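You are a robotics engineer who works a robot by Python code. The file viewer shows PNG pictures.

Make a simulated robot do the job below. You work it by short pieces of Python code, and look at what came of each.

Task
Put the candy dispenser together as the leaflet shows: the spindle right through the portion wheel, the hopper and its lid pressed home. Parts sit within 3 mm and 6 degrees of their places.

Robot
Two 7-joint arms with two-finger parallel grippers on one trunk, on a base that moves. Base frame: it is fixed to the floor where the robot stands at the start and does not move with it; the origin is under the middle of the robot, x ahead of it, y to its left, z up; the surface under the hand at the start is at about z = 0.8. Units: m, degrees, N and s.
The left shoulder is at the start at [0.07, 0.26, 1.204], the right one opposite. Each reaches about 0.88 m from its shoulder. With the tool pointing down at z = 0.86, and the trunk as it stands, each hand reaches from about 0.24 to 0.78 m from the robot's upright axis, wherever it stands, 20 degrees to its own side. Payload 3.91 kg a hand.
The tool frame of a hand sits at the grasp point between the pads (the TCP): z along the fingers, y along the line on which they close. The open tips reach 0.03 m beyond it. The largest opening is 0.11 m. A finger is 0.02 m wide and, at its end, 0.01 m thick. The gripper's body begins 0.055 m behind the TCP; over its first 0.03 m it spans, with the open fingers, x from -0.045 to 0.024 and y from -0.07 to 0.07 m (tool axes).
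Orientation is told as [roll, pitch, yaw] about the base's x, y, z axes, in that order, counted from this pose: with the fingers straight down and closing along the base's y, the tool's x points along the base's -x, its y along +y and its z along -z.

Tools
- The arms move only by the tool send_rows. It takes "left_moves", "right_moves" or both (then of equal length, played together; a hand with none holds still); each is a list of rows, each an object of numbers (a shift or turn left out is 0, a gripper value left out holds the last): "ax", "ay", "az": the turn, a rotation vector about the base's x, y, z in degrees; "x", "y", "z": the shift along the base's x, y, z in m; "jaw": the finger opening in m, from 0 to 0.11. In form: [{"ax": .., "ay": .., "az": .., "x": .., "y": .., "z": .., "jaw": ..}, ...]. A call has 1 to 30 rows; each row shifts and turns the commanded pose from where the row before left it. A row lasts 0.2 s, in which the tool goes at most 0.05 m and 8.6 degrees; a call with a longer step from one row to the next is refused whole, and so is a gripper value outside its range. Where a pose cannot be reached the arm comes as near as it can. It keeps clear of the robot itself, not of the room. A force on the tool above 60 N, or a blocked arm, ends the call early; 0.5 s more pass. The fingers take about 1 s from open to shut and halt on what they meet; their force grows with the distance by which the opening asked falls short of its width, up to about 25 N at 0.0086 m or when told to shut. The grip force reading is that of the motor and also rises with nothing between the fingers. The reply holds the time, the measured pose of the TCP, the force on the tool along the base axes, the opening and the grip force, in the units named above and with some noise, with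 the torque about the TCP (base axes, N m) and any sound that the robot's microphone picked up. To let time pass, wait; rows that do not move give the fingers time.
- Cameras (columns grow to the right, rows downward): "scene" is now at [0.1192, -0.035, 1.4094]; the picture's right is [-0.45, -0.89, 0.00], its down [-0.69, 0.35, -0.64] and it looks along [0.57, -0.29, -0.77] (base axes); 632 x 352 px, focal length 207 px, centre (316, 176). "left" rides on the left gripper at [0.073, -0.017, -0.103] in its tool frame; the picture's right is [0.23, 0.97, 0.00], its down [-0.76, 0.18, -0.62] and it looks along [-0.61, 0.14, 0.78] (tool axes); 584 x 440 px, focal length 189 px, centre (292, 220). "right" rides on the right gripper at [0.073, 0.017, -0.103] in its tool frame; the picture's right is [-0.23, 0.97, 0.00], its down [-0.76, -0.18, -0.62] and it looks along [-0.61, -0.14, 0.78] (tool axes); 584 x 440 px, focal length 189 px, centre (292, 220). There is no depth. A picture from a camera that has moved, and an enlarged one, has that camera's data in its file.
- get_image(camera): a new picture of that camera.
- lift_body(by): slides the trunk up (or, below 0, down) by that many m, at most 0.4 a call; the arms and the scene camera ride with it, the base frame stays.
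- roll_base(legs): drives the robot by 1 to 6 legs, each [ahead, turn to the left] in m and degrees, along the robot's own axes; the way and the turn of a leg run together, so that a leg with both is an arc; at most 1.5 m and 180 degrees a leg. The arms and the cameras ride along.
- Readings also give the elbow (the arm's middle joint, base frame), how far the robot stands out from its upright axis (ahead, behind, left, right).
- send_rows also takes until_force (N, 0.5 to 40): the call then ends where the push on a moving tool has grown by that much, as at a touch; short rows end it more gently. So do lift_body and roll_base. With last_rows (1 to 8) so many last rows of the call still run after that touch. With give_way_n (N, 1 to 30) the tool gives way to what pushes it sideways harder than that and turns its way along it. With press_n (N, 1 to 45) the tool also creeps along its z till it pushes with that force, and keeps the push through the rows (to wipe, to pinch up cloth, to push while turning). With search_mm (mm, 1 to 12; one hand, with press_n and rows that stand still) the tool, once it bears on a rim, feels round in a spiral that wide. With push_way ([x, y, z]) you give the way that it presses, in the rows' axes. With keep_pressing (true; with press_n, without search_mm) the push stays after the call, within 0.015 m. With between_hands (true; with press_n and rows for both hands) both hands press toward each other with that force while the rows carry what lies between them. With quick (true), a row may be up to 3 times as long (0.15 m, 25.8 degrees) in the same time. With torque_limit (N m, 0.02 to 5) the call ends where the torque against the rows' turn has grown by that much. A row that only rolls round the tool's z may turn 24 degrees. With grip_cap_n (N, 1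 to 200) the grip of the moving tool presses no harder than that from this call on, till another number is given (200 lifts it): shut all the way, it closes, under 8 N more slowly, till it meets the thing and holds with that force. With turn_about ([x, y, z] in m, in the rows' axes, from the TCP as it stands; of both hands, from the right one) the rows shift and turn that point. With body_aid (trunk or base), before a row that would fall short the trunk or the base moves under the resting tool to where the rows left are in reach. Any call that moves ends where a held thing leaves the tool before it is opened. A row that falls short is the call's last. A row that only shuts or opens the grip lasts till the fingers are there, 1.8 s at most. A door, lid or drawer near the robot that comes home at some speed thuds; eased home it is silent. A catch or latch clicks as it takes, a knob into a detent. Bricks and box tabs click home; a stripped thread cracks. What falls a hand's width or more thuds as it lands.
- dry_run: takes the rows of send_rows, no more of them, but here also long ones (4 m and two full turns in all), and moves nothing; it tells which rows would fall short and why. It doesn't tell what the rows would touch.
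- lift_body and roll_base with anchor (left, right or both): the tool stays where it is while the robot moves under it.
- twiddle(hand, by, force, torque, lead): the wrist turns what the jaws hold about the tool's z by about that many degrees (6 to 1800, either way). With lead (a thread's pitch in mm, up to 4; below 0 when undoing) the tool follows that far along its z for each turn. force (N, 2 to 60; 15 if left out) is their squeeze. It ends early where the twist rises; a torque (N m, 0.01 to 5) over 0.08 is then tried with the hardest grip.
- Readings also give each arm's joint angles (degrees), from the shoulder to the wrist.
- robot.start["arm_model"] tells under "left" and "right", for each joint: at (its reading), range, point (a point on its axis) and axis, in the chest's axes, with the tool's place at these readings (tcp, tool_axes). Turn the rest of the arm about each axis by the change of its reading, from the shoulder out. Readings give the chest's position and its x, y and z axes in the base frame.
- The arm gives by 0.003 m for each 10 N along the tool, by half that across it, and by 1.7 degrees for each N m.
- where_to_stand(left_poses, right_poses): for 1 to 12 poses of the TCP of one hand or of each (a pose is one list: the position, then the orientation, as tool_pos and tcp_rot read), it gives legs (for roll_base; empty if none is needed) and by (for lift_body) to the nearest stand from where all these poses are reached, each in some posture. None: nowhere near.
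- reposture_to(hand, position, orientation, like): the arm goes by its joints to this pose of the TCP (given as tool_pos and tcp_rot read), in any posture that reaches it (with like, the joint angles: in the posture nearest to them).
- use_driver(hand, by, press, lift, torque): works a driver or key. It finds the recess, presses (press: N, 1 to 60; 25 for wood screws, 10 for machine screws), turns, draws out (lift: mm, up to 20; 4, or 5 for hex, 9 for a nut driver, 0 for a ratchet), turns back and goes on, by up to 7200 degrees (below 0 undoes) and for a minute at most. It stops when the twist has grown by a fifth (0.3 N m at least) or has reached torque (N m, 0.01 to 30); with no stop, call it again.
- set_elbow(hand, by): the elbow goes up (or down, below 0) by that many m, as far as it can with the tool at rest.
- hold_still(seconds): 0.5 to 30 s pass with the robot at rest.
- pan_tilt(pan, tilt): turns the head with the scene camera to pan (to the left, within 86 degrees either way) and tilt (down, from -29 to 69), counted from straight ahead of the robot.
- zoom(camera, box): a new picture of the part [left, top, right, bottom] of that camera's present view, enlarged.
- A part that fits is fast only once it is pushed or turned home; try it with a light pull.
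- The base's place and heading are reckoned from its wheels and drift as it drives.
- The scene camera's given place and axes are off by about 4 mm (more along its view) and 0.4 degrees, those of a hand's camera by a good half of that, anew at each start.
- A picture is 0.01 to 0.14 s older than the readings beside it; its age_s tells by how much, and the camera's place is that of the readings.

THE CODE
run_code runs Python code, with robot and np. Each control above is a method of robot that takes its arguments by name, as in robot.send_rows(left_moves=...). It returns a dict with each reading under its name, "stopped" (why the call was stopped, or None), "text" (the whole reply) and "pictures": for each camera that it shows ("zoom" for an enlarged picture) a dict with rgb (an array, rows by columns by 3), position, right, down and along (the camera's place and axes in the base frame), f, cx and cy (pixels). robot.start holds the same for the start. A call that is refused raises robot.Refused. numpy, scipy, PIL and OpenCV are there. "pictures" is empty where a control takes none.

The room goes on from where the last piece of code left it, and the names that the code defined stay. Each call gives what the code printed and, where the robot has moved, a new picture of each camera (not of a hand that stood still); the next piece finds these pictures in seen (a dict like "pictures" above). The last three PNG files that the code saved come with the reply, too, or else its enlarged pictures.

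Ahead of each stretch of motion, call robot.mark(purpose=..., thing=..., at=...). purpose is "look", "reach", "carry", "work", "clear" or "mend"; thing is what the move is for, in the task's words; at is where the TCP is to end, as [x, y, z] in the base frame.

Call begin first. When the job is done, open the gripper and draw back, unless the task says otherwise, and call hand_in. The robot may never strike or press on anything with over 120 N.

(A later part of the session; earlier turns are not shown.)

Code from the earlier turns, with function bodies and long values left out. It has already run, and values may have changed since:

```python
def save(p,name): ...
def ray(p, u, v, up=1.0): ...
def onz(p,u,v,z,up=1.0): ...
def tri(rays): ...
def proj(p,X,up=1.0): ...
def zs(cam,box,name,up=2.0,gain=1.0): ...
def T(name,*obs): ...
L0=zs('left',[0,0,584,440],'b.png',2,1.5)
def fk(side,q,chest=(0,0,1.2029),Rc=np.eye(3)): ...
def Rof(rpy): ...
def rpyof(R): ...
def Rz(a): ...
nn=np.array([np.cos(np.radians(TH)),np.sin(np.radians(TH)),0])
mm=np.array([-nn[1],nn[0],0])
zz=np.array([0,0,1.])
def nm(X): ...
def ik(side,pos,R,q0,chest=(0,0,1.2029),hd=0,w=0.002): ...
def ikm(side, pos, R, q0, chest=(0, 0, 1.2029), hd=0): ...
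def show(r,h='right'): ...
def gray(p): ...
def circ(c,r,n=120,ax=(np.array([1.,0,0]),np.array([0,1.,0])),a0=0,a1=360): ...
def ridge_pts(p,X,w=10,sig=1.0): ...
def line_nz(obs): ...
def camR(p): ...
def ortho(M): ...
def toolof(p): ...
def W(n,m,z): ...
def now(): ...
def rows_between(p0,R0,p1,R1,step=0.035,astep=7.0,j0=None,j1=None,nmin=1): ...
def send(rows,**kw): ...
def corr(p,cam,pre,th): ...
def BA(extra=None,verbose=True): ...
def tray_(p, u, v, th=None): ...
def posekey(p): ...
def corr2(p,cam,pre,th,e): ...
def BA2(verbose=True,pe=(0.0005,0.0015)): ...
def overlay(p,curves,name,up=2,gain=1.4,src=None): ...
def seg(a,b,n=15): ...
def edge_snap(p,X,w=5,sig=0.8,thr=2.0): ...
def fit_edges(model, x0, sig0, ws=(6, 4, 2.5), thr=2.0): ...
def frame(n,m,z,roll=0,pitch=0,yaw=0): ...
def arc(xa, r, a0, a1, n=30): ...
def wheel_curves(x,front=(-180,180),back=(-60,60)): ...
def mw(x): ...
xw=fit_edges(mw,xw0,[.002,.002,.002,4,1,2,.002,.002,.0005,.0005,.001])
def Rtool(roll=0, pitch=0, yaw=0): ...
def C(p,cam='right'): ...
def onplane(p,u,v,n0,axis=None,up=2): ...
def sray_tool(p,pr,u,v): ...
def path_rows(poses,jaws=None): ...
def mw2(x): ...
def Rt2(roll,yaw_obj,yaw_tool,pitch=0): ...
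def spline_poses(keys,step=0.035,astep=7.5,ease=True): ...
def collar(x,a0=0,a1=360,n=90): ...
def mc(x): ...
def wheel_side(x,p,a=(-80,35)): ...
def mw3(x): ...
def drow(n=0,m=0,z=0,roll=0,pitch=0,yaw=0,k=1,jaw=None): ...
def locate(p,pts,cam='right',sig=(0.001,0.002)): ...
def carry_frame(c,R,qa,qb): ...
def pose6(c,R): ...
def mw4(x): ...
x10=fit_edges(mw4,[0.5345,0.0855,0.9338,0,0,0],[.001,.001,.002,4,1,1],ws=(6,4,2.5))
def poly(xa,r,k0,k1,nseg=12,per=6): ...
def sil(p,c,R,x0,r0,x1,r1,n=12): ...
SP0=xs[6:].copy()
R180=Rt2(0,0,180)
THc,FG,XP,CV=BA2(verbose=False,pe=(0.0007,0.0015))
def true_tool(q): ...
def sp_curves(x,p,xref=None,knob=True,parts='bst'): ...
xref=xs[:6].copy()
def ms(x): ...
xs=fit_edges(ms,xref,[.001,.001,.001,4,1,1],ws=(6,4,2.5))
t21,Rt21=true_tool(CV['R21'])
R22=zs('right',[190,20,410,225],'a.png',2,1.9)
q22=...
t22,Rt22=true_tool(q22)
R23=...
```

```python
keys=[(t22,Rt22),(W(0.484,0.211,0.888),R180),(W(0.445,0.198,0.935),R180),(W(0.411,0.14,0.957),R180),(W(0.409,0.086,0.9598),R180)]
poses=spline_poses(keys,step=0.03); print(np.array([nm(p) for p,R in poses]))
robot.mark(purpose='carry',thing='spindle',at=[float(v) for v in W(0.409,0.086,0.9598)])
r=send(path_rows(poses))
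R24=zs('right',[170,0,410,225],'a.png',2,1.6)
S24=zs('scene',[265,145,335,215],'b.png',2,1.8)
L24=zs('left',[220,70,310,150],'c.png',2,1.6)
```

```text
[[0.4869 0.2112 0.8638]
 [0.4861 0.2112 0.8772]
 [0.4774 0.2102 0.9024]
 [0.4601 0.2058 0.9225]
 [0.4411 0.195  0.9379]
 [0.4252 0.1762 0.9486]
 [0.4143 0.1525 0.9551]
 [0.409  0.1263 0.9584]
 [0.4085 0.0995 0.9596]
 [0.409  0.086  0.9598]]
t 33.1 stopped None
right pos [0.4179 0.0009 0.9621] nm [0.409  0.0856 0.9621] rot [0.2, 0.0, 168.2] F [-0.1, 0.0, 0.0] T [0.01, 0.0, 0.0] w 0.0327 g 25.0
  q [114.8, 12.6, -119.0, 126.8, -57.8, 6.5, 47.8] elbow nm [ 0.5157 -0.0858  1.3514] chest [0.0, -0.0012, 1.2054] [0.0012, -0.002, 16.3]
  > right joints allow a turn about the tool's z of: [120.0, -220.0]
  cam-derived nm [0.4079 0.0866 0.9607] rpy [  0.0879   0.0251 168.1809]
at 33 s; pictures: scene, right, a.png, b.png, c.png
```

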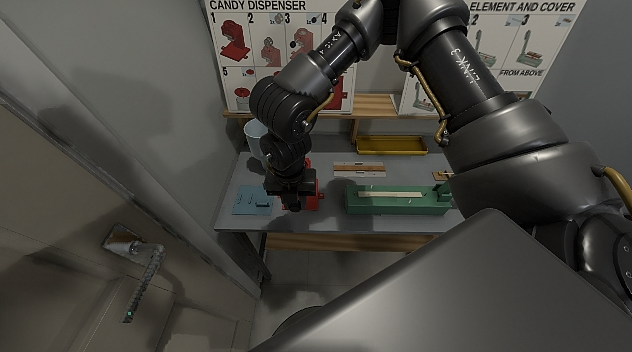

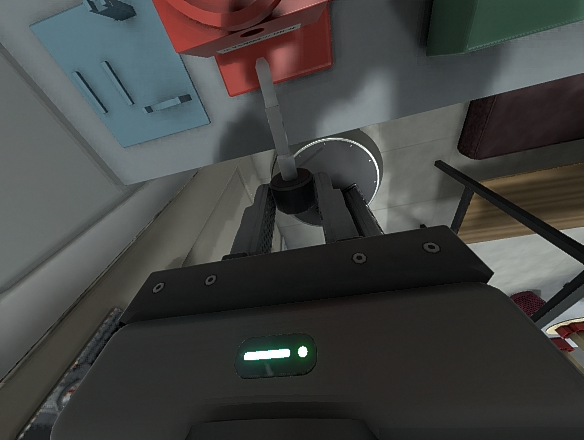

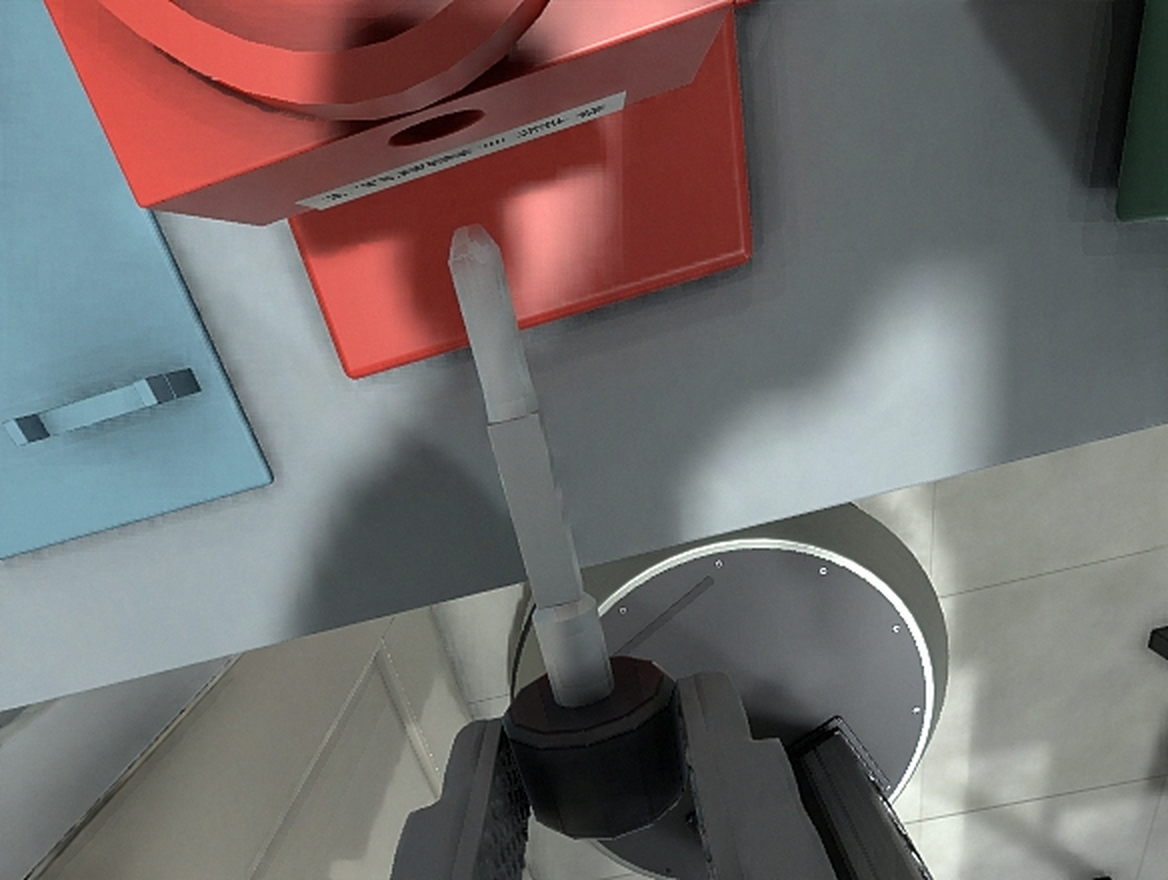

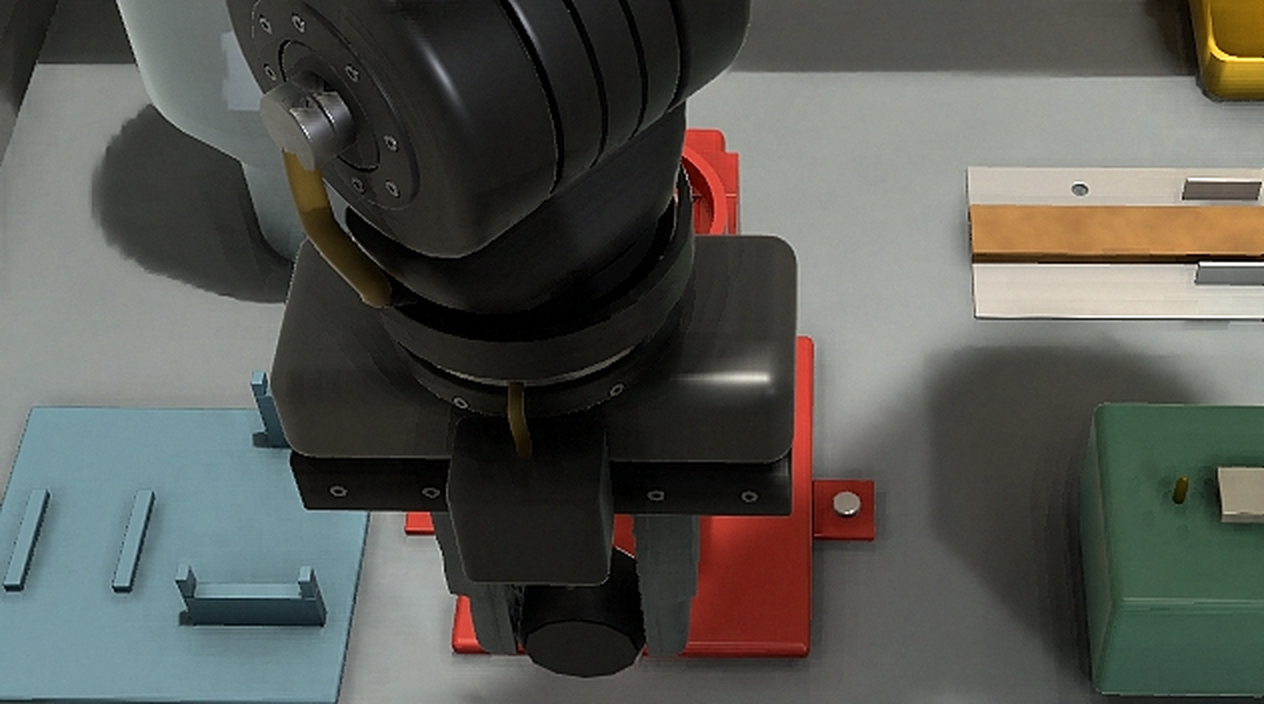

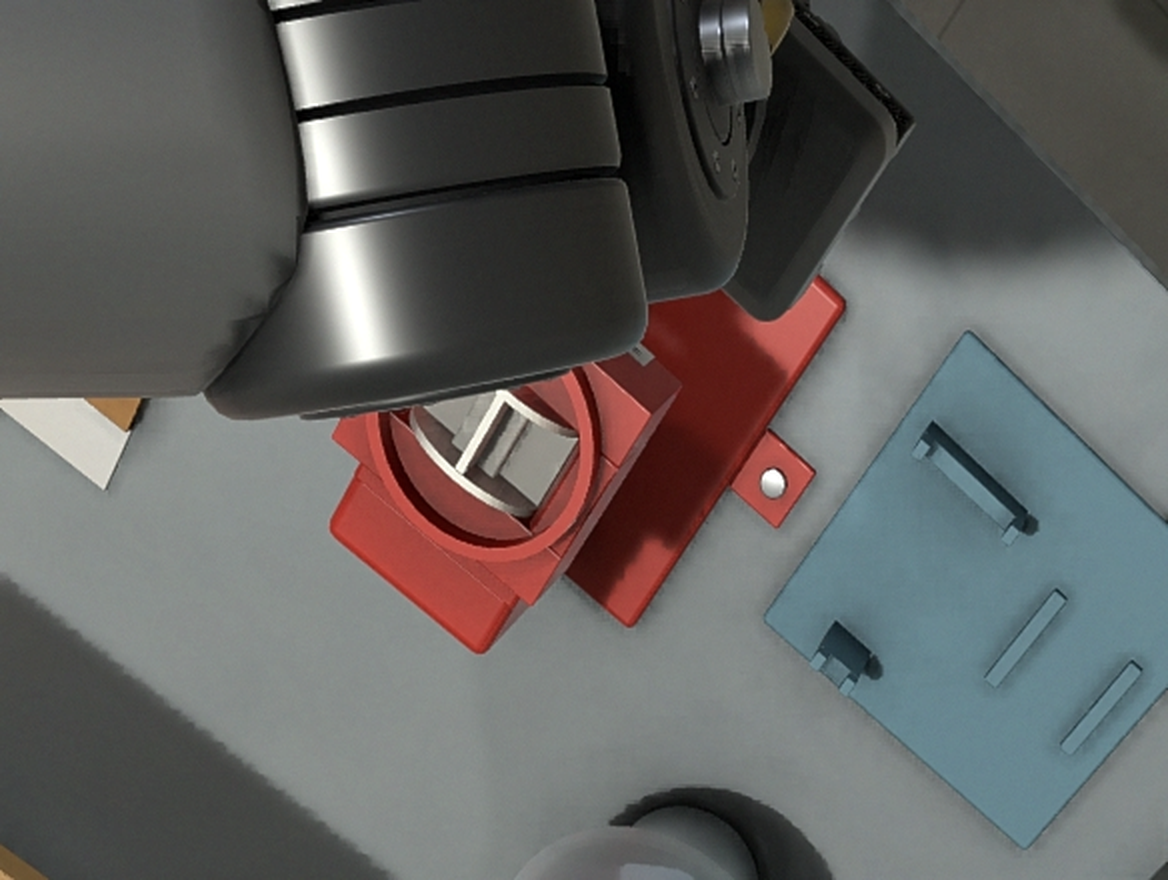

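```python
q23=locate(R23,dict(trayBR=(629,66),trayFL=(208,849),screwL=(805,337),tpostR=(491,247)))
xr=xs.copy()
x23=fit_edges(lambda x:[(q23,X) for X in sp_curves(x,q23,xr)],xs,[.0007,.001,.0002,3,0.2,1],ws=(6,4,2.5)); print('at grasp',x23)
q24=locate(R24,dict(topFL=(143,207),botFL=(262,224),botFR=(693,83),fhole=(436,128),trayFR=(272,481)))
x24a=pose6(*carry_frame(*frame(*x23),q23,q24)); print('carried',x24a)
x24=fit_edges(lambda x:[(q24,X) for X in sp_curves(x,q24,x24a)],x24a,[.0007,.001,.0005,3,1.5,1],ws=(6,4,2.5)); print('refit',x24)
for x in (x24a,x24):
    c,R=frame(*x); print('tip',nm(c+R@np.array([0.068,0,0])))
print('hole',nm(XP['fhole']),nm(XP['bhole']),'tool',nm(true_tool(q24)[0]))
hole=circ(XP['fhole'],0.0063,40,(mm,zz))
overlay(q24,sp_curves(x24a,q24)+[(hole,(0,255,255))],'a.png',gain=1.6)
```

```text
cam err [-0.88 -0.22 -0.01] [-0.06  0.03  0.01] res [ 0.9  0.3  0.7 -0.2  0.3  0.4 -1.6 -0.3]
n 120 median px 0.2833550606841257
at grasp [ 0.4998  0.2113  0.8393 -0.0936 -0.1891  0.0169]
cam err [ 0.82 -0.49  0.41] [-0.06 -0.02  0.02] res [-1.1 -1.1 -0.2  0.7 -0.6 -1.3  1.9  2.   2.  -0.2]
carried [ 0.4223  0.0858  0.9366 -0.3569 -0.2943 -0.4324]
n 118 median px 0.2776205396949103
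refit [ 0.4227  0.0856  0.9385 -0.6319  1.6395 -0.0756]
tip [0.4903 0.0853 0.9369]
tip [0.4907 0.0855 0.9366]
hole [0.4999 0.086  0.9353] [0.5498 0.0859 0.9353] tool [0.4087 0.0859 0.9611]
at 33 s; pictures: a.png
```

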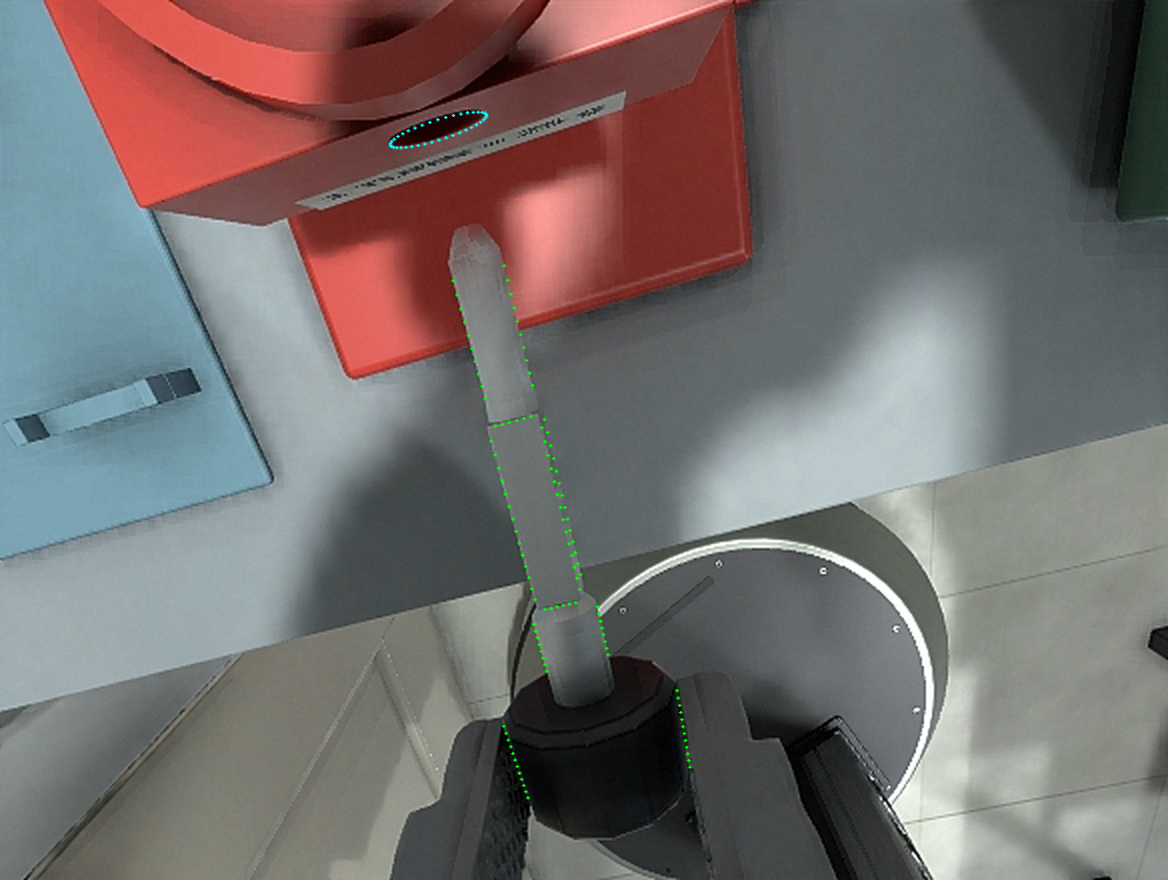

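```python
robot.mark(purpose='work',thing='spindle, through the portion wheel',at=[float(v) for v in W(0.4868,0.086,0.9597)])
rows=drow(0.007,0,-0.0014,roll=0.3,pitch=0.25,yaw=0.4,k=2)+drow(0.02,k=4)+drow(0.009,k=3)+drow(0.012,k=3)
r=send(rows,until_force=6)
R25=zs('right',[150,0,420,225],'a.png',2,1.6)
```

```text
t 36.1 stopped None
right pos [ 0.4649 -0.0093  0.9602] nm [0.4571 0.0852 0.9602] rot [-0.3, 0.1, 168.7] F [0.7, 0.1, -0.3] T [0.0, 0.0, -0.02] w 0.0327 g 25.4
  q [114.1, 16.8, -121.2, 120.0, -58.3, 8.6, 36.8] elbow nm [ 0.5256 -0.1114  1.3407] chest [-0.0001, -0.0012, 1.2054] [0.0012, -0.002, 16.3]
  > right joints allow a turn about the tool's z of: [130.0, -210.0]
  cam-derived nm [0.457  0.0864 0.9596] rpy [ -0.2107   0.1342 168.6538]
at 36 s; pictures: scene, right, a.png
```

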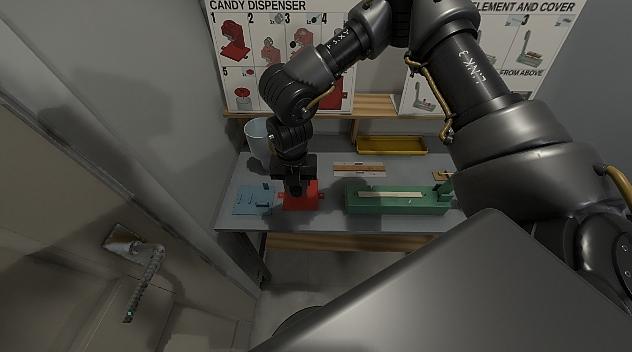

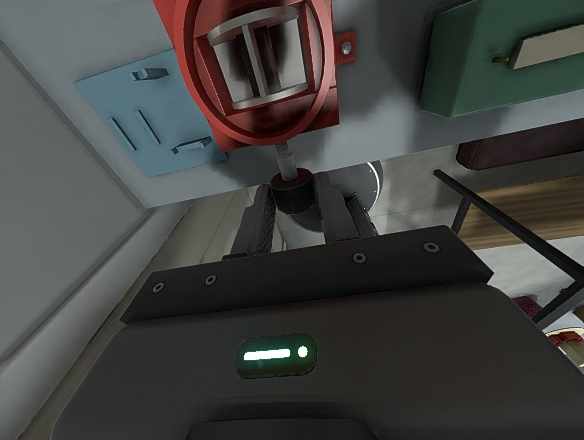

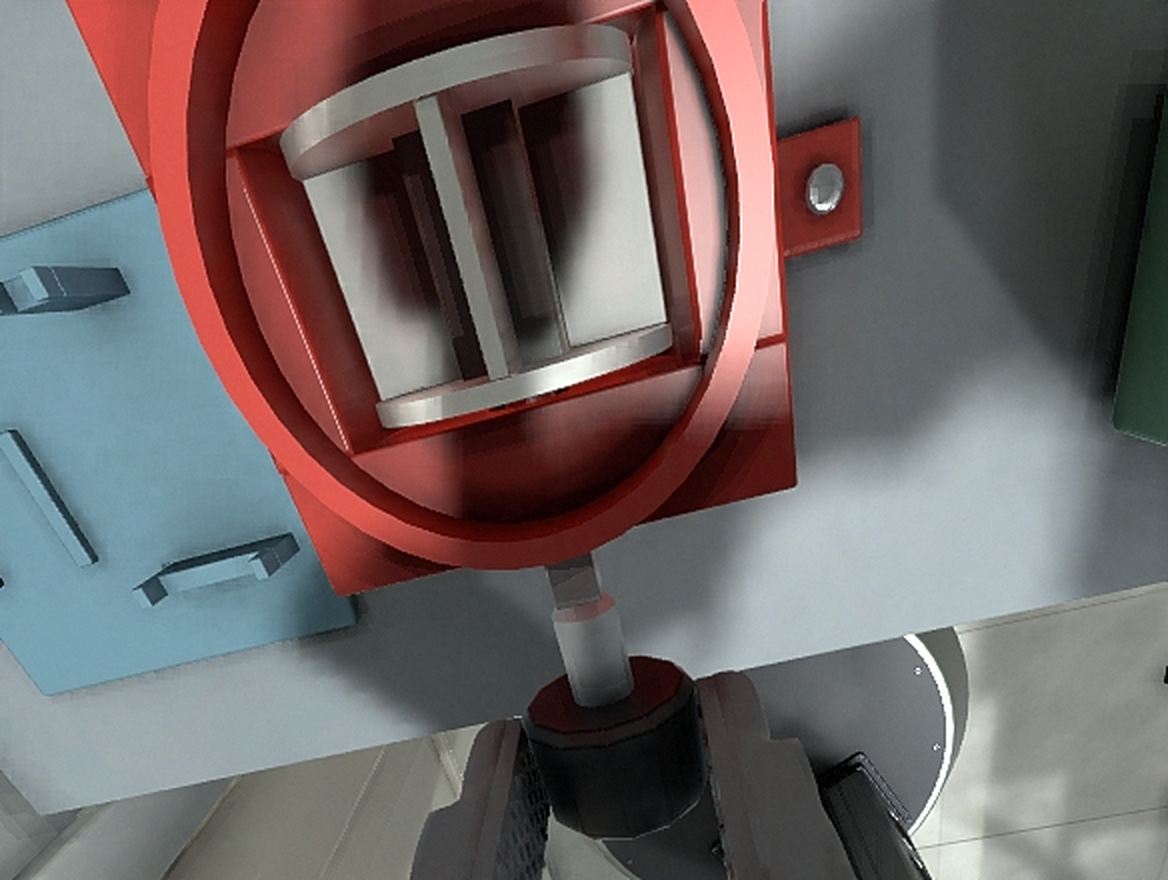

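```python
q25=locate(R25,dict(topFL=(339,598),topFR=(796,487),screwR=(825,188),trayFL=(48,696),trayFR=(357,623),seamFR=(787,339)))
x25=pose6(*carry_frame(*frame(*x23),q23,q25)); print('spindle',x25)
def wheel_top(x,q):
    xx=np.r_[x,xw[6:]]; n,m,z,roll,pitch,yaw,Rw,Wd,tf,tv,rv=xx
    c,R=frame(n,m,z,0,pitch,yaw); c2,R2=frame(n,m,z,roll,pitch,yaw); h=Wd/2
    L=[arc(s,Rw,-60,55) for s in (-h+tf,h-tf,-h,h)]
    V=[seg((-h+tf+.002,s*tv/2,rv),(h-tf-.002,s*tv/2,rv)) for s in (-1,1)]+[seg((-h+tf+.002,s*rv,tv/2),(h-tf-.002,s*rv,tv/2)) for s in (-1,1)]
    return [(q,c+X@R.T) for X in L]+[(q,c2+X@R2.T) for X in V]
xw25=fit_edges(lambda x:wheel_top(x,q25),x10,[.001,.001,.001,4,1,1],ws=(6,4,2.5)); print('wheel',xw25)
overlay(q25,[X for p,X in wheel_top(xw25,q25)]+[(X,(0,255,255)) for X in sp_curves(x25,q25)],'a.png',gain=1.6)
```

```text
cam err [-0.29 -0.65 -0.3 ] [-0.01  0.11 -0.07] res [-0.6 -0.6  0.5  0.  -0.2  2.5 -0.5  0.3  1.7 -1.   0.1 -0. ]
spindle [ 0.4701  0.0859  0.9349 -0.009  -0.273  -0.0547]
n 185 median px 0.10316838578378325
wheel [ 0.5353  0.0861  0.9331 -1.132   0.0553  0.0248]
at 36 s; pictures: a.png
```

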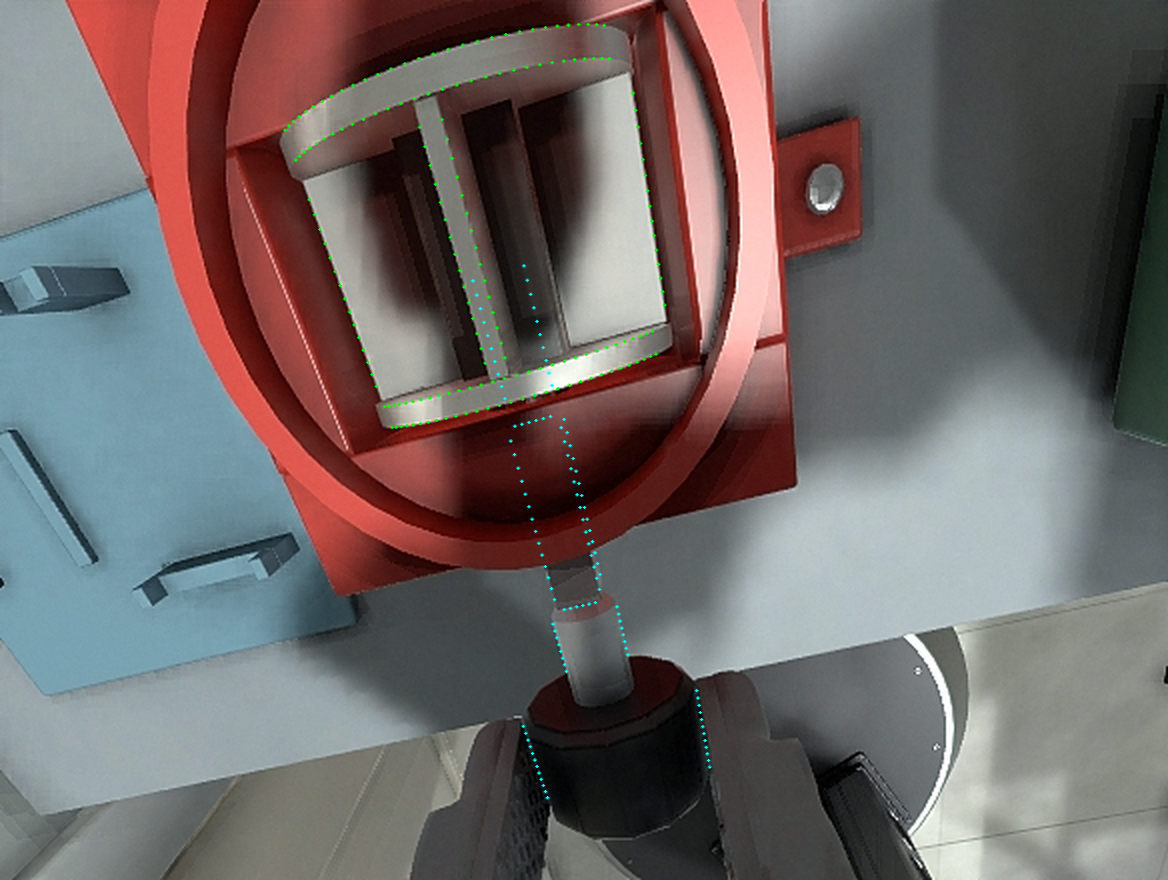

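```python
r=send(drow(0.025,k=10)+drow(0.0075,k=5),until_force=10)
R26=zs('right',[150,0,420,225],'a.png',2,1.6)
S26=zs('scene',[265,145,335,215],'b.png',2,2.0)
```

```text
t 39.5 stopped None
right pos [ 0.4945 -0.0146  0.9607] nm [0.4872 0.086  0.9607] rot [-0.2, -0.1, 168.7] F [-3.3, 0.5, 0.0] T [0.02, 0.08, -0.06] w 0.0327 g 25.2
  q [114.7, 18.1, -123.4, 114.8, -57.5, 11.3, 30.5] elbow nm [ 0.5275 -0.1205  1.3439] chest [-0.0, 0.0002, 1.2036] [0.0011, -0.002, 16.3]
  > right joints allow a turn about the tool's z of: [140.0, -200.0]
  cam-derived nm [0.4866 0.0857 0.9581] rpy [ -0.2619  -0.0011 168.636 ]
at 39 s; pictures: scene, right, a.png, b.png
```

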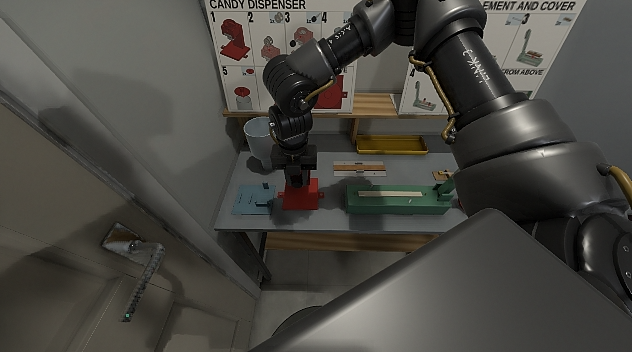

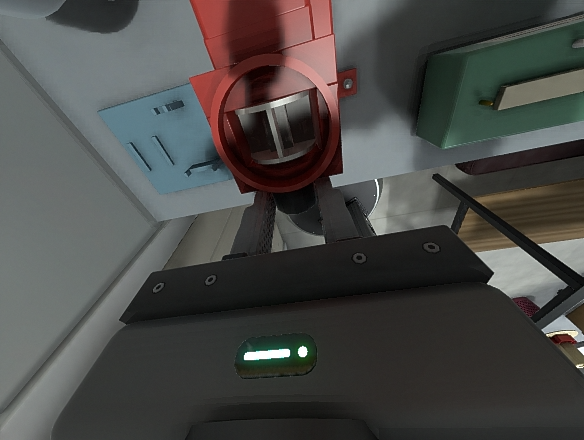

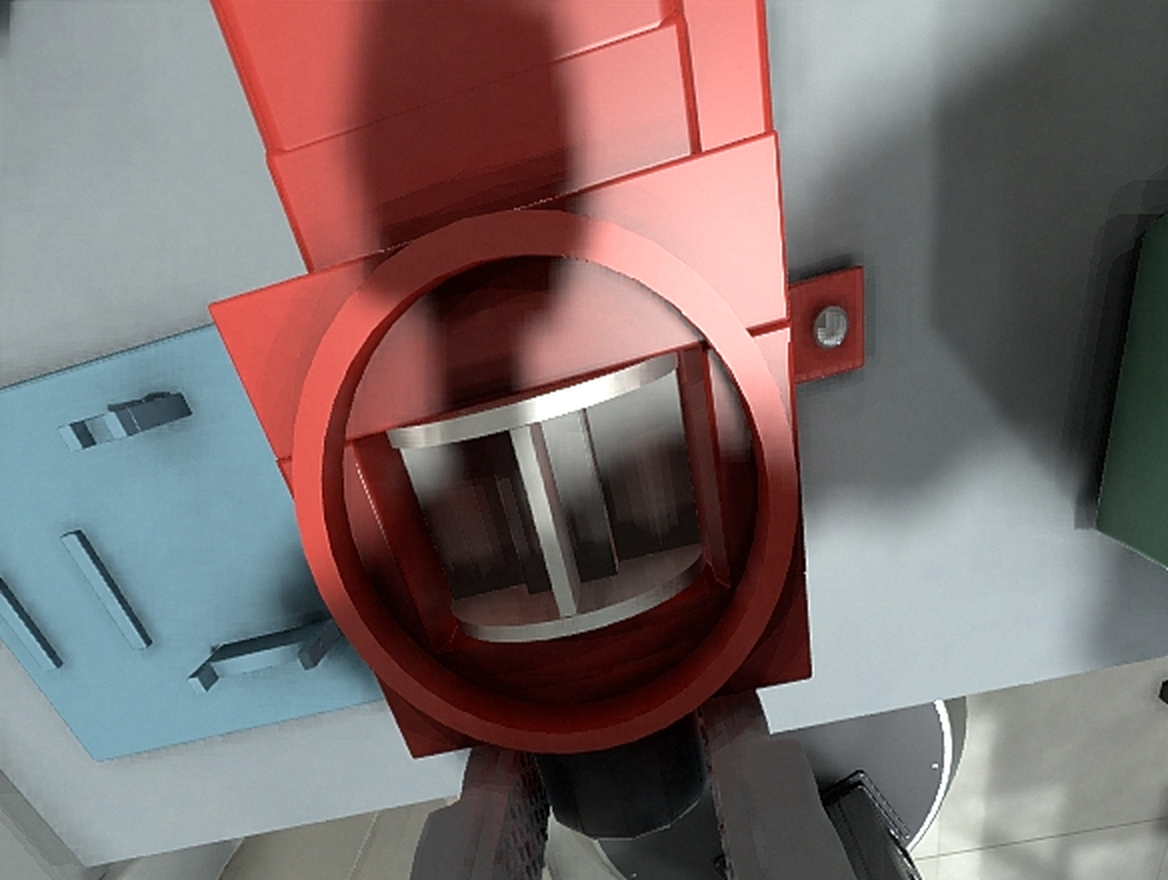

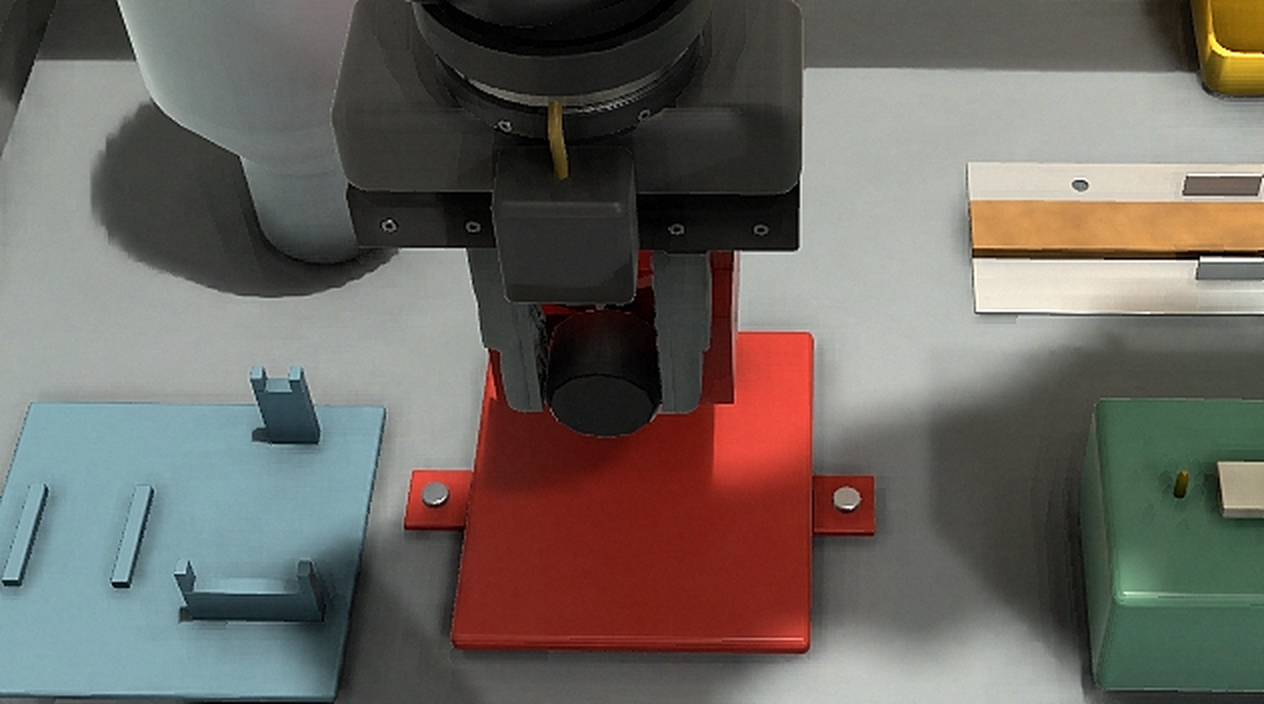

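```python
q26=locate(R26,dict(topFL=(413,757),topFR=(810,676),screwR=(830,326),trayFL=(97,761),topBL=(209,305),topBR=(775,131),seamBR=(790,324),seamBL=(277,461)))
x26=pose6(*carry_frame(*frame(*x23),q23,q26)); print('spindle',x26,'face',nm(XP['topFL'])[0],nm(XP['fhole'])[0])
xw26=fit_edges(lambda x:wheel_top(x,q26),xw25,[.001,.001,.001,4,1,1],ws=(6,4,2.5)); print('wheel',xw26)
c,R=frame(*x26); 
overlay(q26,[X for p,X in wheel_top(xw26,q26)]+[(c+X@R.T,(0,255,255)) for X in poly(-0.0215,0.0169,-3,3)],'a.png',gain=1.8)
```

```text
cam err [-0.09  0.4   1.47] [-0.06  0.09  0.01] res [ 0.   0.5  0.4  0.5  0.8  1.5  0.5 -0.4 -1.7  2.4  0.6  0.4 -1.1 -2.4
  0.6 -5.8]
spindle [ 0.4999  0.0861  0.9351 -0.0057 -0.1614  0.0096] face 0.5002910916542589 0.4999271969763642
n 186 median px 0.10253420051154824
wheel [0.5347 0.0861 0.9335 0.0565 0.0572 0.1044]
at 39 s; pictures: a.png
```

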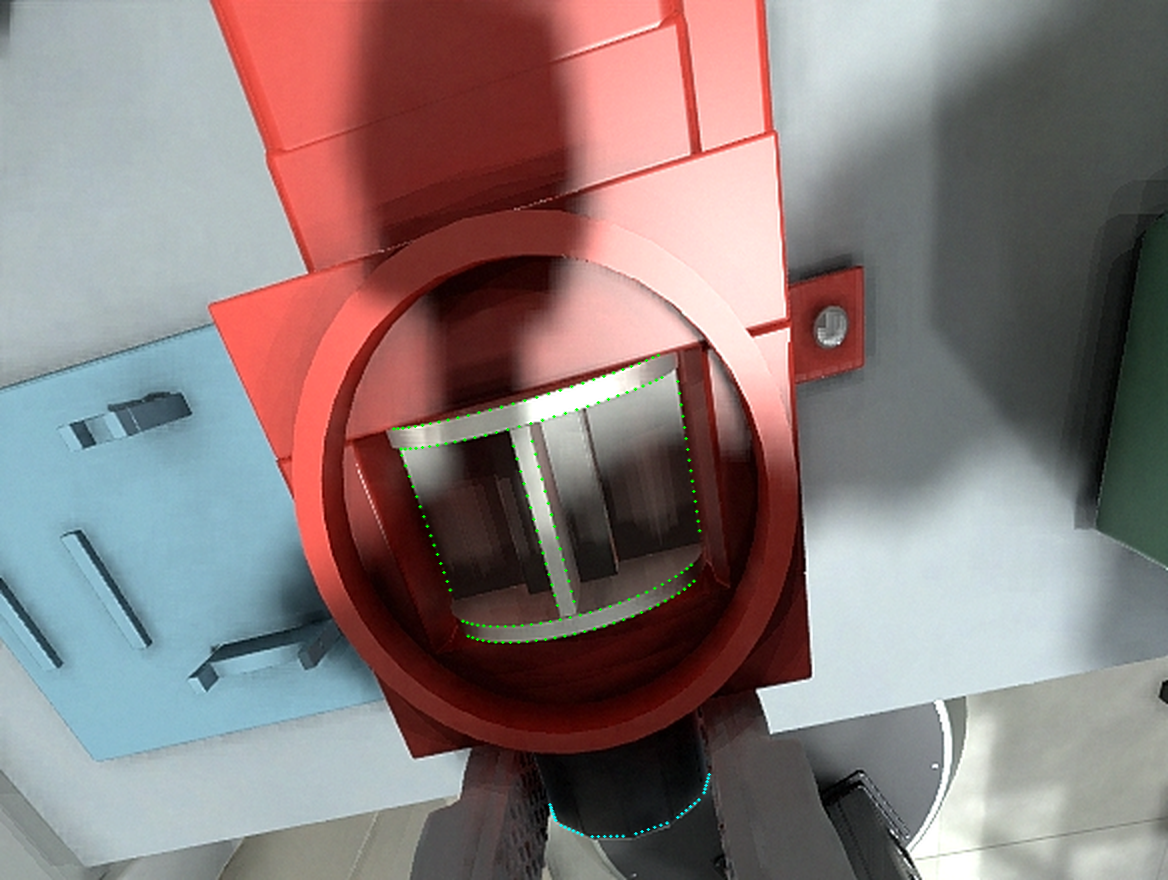

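```python
r=send(drow(0.0016,k=2))
q27=locate(zs('right',[150,0,420,225],'a.png',2,1.6),dict(topFL=(413,757),topFR=(810,676),screwR=(830,326),trayFL=(97,761),topBL=(209,305),topBR=(775,131)))
```

```text
t 40.1 stopped None
right pos [ 0.4945 -0.0146  0.9607] nm [0.4872 0.086  0.9607] rot [-0.2, -0.2, 168.7] F [-6.1, 0.7, -0.7] T [0.0, 0.11, -0.06] w 0.0327 g 25.4
  q [114.7, 18.1, -123.5, 114.6, -57.4, 11.5, 30.3] elbow nm [ 0.5283 -0.1177  1.3442] chest [-0.0004, 0.0003, 1.2035] [0.0011, -0.002, 16.3]
  > right joints allow a turn about the tool's z of: [140.0, -200.0]
  cam-derived nm [0.4852 0.086  0.9591] rpy [ -0.2182  -0.1895 168.7214]
cam err [ 0.97 -0.    0.85] [-0.04 -0.04 -0.04] res [ 0.1 -0.6  0.1 -0.4  0.4  0.8 -0.1 -1.4 -1.3  1.2  0.7 -0.2]
at 40 s; pictures: scene, a.png
```

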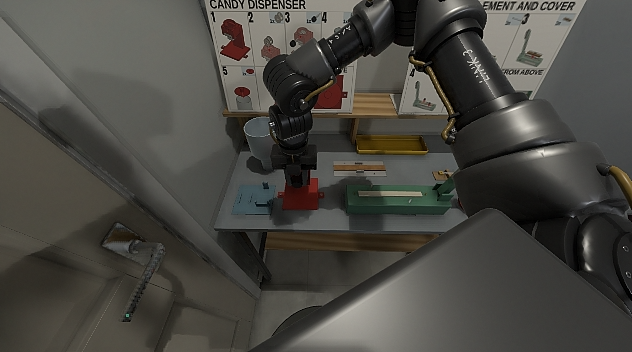

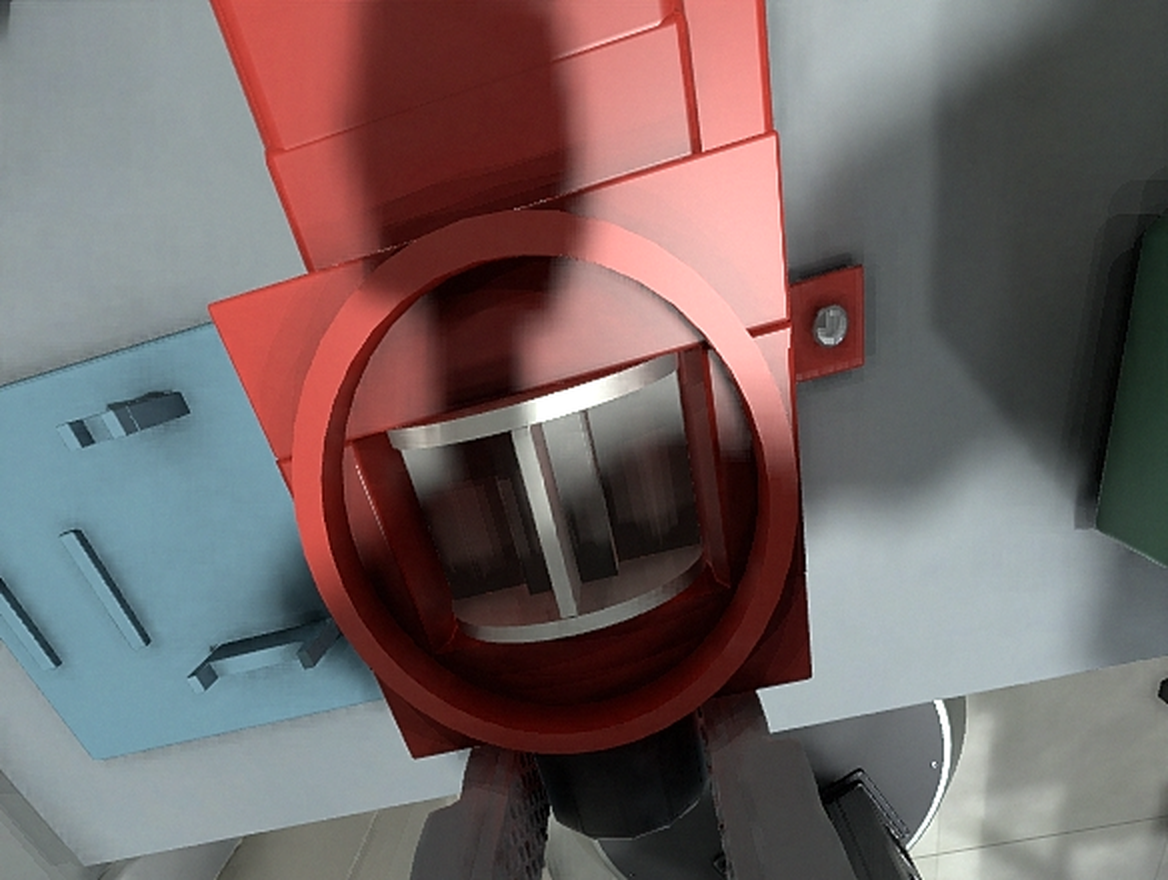

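```python
def lathe_frame(x): return frame(x[0],x[1],x[2],x[3],x[4],0)
def ringz(r,z,a0=0,a1=360,n=60):
    a=np.radians(np.linspace(a0,a1,n,endpoint=(a1-a0<360))); return np.stack([r*np.cos(a),r*np.sin(a),np.full(n,z)],1)
def silz(p,c,R,r,z0,z1,sides=(-1,1),n=14):
    o=R.T@(np.array(p['position'])-c); d=np.hypot(o[0],o[1]); a=np.arctan2(o[1],o[0])
    return [seg((r*np.cos(a+s*np.arccos(r/d)),r*np.sin(a+s*np.arccos(r/d)),z0),(r*np.cos(a+s*np.arccos(r/d)),r*np.sin(a+s*np.arccos(r/d)),z1),n) for s in sides]
def view_az(p,x):
    o=nm(np.array(p['position']))-x[:3]; return np.degrees(np.arctan2(o[1],o[0]))
def hop_curves(x,p,dims,rim=(0,360),neck=True,bowl=True,foot=80,xref=None):
    # origin: middle of the neck's lower end
    Ro,Ri,Hh,rn=dims; c,R=lathe_frame(x); az=view_az(p,x if xref is None else xref); L=[]
    if rim: L+=[ringz(Ro,Hh,*rim),ringz(Ri,Hh,*rim)]
    if bowl: L+=silz(p,c,R,Ro,0.10,Hh-0.01)
    if neck: L+=silz(p,c,R,rn,0.003,0.03,n=10)
    if foot: L+=[ringz(rn,0,az-foot,az+foot,30)]
    return [c+X@R.T for X in L]
for v in ('L2','L4','H3'): CV[v]=CV[v]
qS17=CV['S17']
def mh(x):
    xx=np.r_[x[:3],0,0]; d=x[3:]; out=[]
    out+=[(CV['H3'],X) for X in hop_curves(xx,CV['H3'],d)]
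    out+=[(CV['L2'],X) for X in hop_curves(xx,CV['L2'],d,neck=False,foot=60)]
    out+=[(CV['L4'],X) for X in hop_curves(xx,CV['L4'],d,neck=False,foot=50)]
    out+=[(qS17,X) for X in hop_curves(xx,qS17,d,rim=(110,230))]
    return out
xh=fit_edges(mh,[0.677,0.214,0.80,0.054,0.052,0.188,0.0295],[.002,.002,.001,.001,.001,.002,.001],ws=(6,4,2)); print(xh)
HD=xh[3:].copy()
overlay(qS17,[X for p,X in mh(xh) if p is qS17],'a.png',gain=1.6); overlay(CV['H3'],[X for p,X in mh(xh) if p is CV['H3']],'b.png',gain=1.6)
print('ledge',line_nz([(CV['L4'],0,535),(CV['L4'],700,845),(CV['L2'],0,630),(CV['L2'],700,840),(CV['H3'],125,115),(CV['H3'],600,35)]))
qL0=corr(L0,'left',True,THc)
print('leaflet bottom L',nm(tri([ray(CV['S0'],311,267,2),ray(qL0,563,497,2)])[0]),'bottom R',nm(tri([ray(CV['S0'],581,228,2),ray(qL0,246,398,2)])[0]))
```

```text
n 755 median px 0.2676377170412817
[0.6739 0.216  0.8008 0.054  0.0518 0.189  0.0293]
ledge (array([0.7277, 0.9987]), array([ 0.3002,  1.9945, -0.217 , -4.0964,  0.0546,  2.0492]))
leaflet bottom L [0.7363 0.3354 1.0031] bottom R [ 0.7321 -0.0837  1.0055]
at 40 s; pictures: a.png, b.png
```

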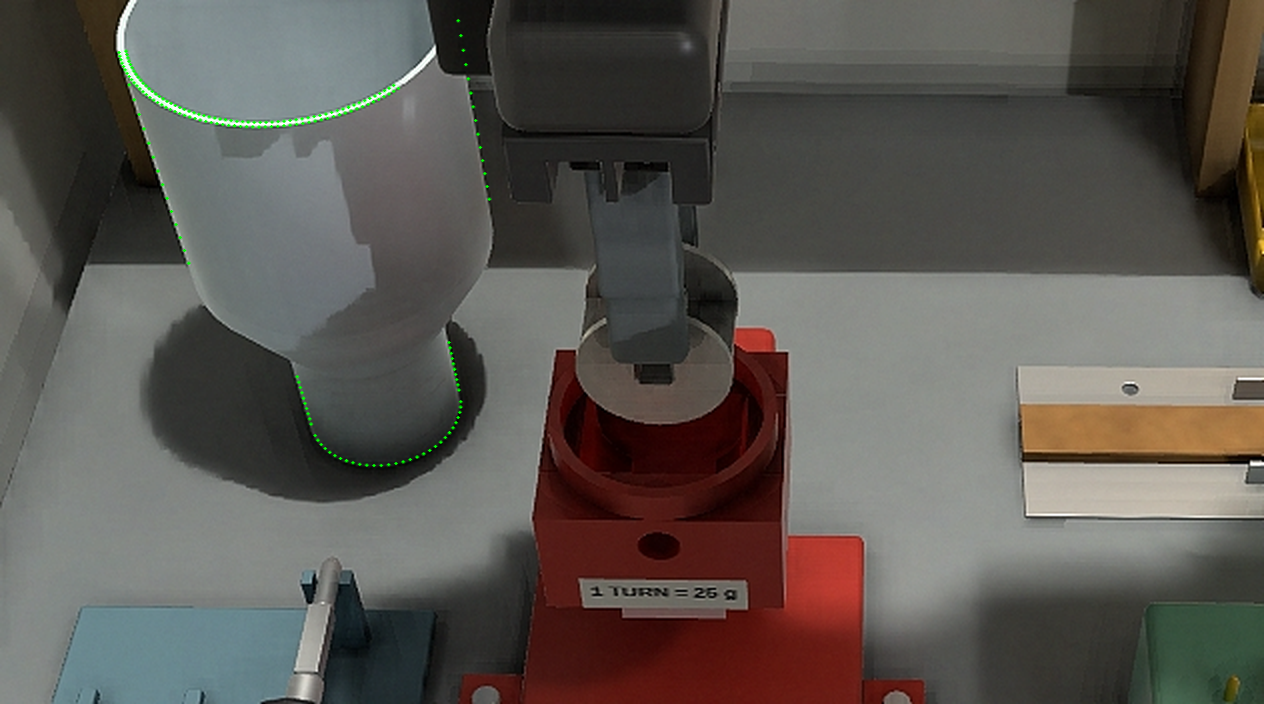

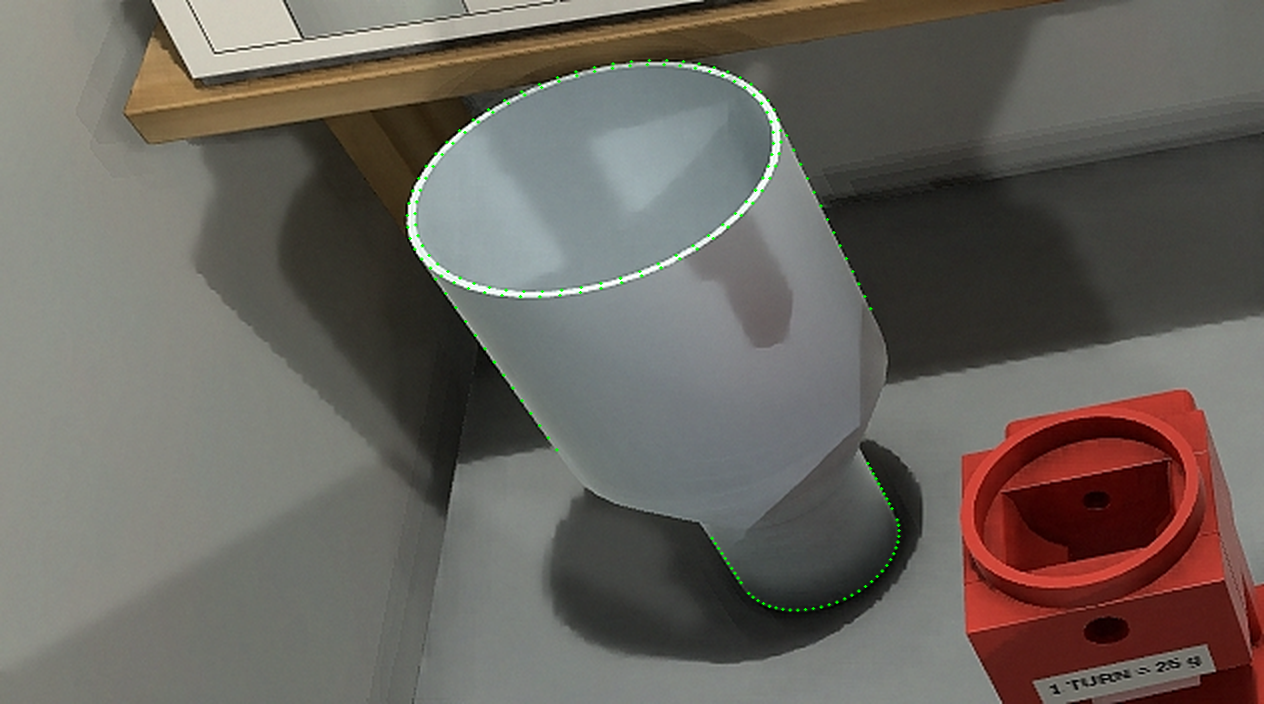

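```python
robot.mark(purpose='clear',thing='spindle',at=[float(v) for v in W(0.485,0.086,0.995)])
r=send(drow(-0.003)+[dict(jaw=0.046)]+drow(-0.002,0,0.012)+drow(0,0,0.024))
R135=Rt2(0,0,135); er=(-nn-mm)/np.sqrt(2)
pin=W(xh[0],xh[1],0)+er*0.053
p0,Rc0=now()
keys=[(p0,Rc0),(W(0.52,0.105,1.045),Rt2(0,0,167)),(W(0.59,0.15,1.062),Rt2(0,0,147)),(pin+zz*1.038,R135)]
poses=spline_poses(keys); rows=path_rows(poses,list(np.linspace(0.046,0.02,5))+[0.02]*30)
print(robot.dry_run(right_moves=rows+drow(z=-0.063)+drow(-0.02,0,0.03)+drow(-0.03,-0.02,0.15)+drow(-0.09,-0.11,0)+drow(z=-0.03))['text'])
robot.mark(purpose='reach',thing='hopper',at=[float(v) for v in pin+zz*0.975])
r=send(rows)
R28=zs('right',[90,60,390,285],'a.png',2,1.4)
S28=zs('scene',[225,100,335,200],'b.png',2,1.8)
S28b=zs('scene',[272,150,325,195],'c.png',2,1.8)
```

```text
t 41.6 stopped None
right pos [ 0.4911 -0.0144  0.9977] nm [0.4838 0.0855 0.9977] rot [-0.2, -0.1, 168.7] F [0.5, -0.9, 1.2] T [0.02, -0.01, 0.01] w 0.0458 g 0.1
  q [118.8, 19.1, -121.0, 115.9, -59.5, 15.8, 31.1] elbow nm [ 0.5202 -0.1309  1.3695] chest [-0.0001, -0.0007, 1.2034] [0.0012, -0.002, 16.3]
  > right joints allow a turn about the tool's z of: [140.0, -200.0]
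  cam-derived nm [0.4846 0.0858 0.9959] rpy [ -0.3372  -0.1367 168.6743]
every row is in reach
t 43.6 stopped None
right pos [0.6604 0.0474 1.0374] nm [0.6371 0.1803 1.0374] rot [0.2, -0.1, 123.3] F [0.1, 0.6, -0.4] T [0.0, 0.02, -0.02] w 0.0197 g 0.1
  q [113.2, 2.7, -128.2, 60.4, -68.9, 38.2, 39.9] elbow nm [ 0.4963 -0.0276  1.3375] chest [0.0007, 0.0002, 1.2062] [0.0012, -0.002, 16.3]
  > right joints allow a turn about the tool's z of: [140.0, -230.0]
  cam-derived nm [0.6369 0.1791 1.0364] rpy [  0.2824   0.0629 123.1917]
at 44 s; pictures: scene, right, a.png, b.png, c.png
```

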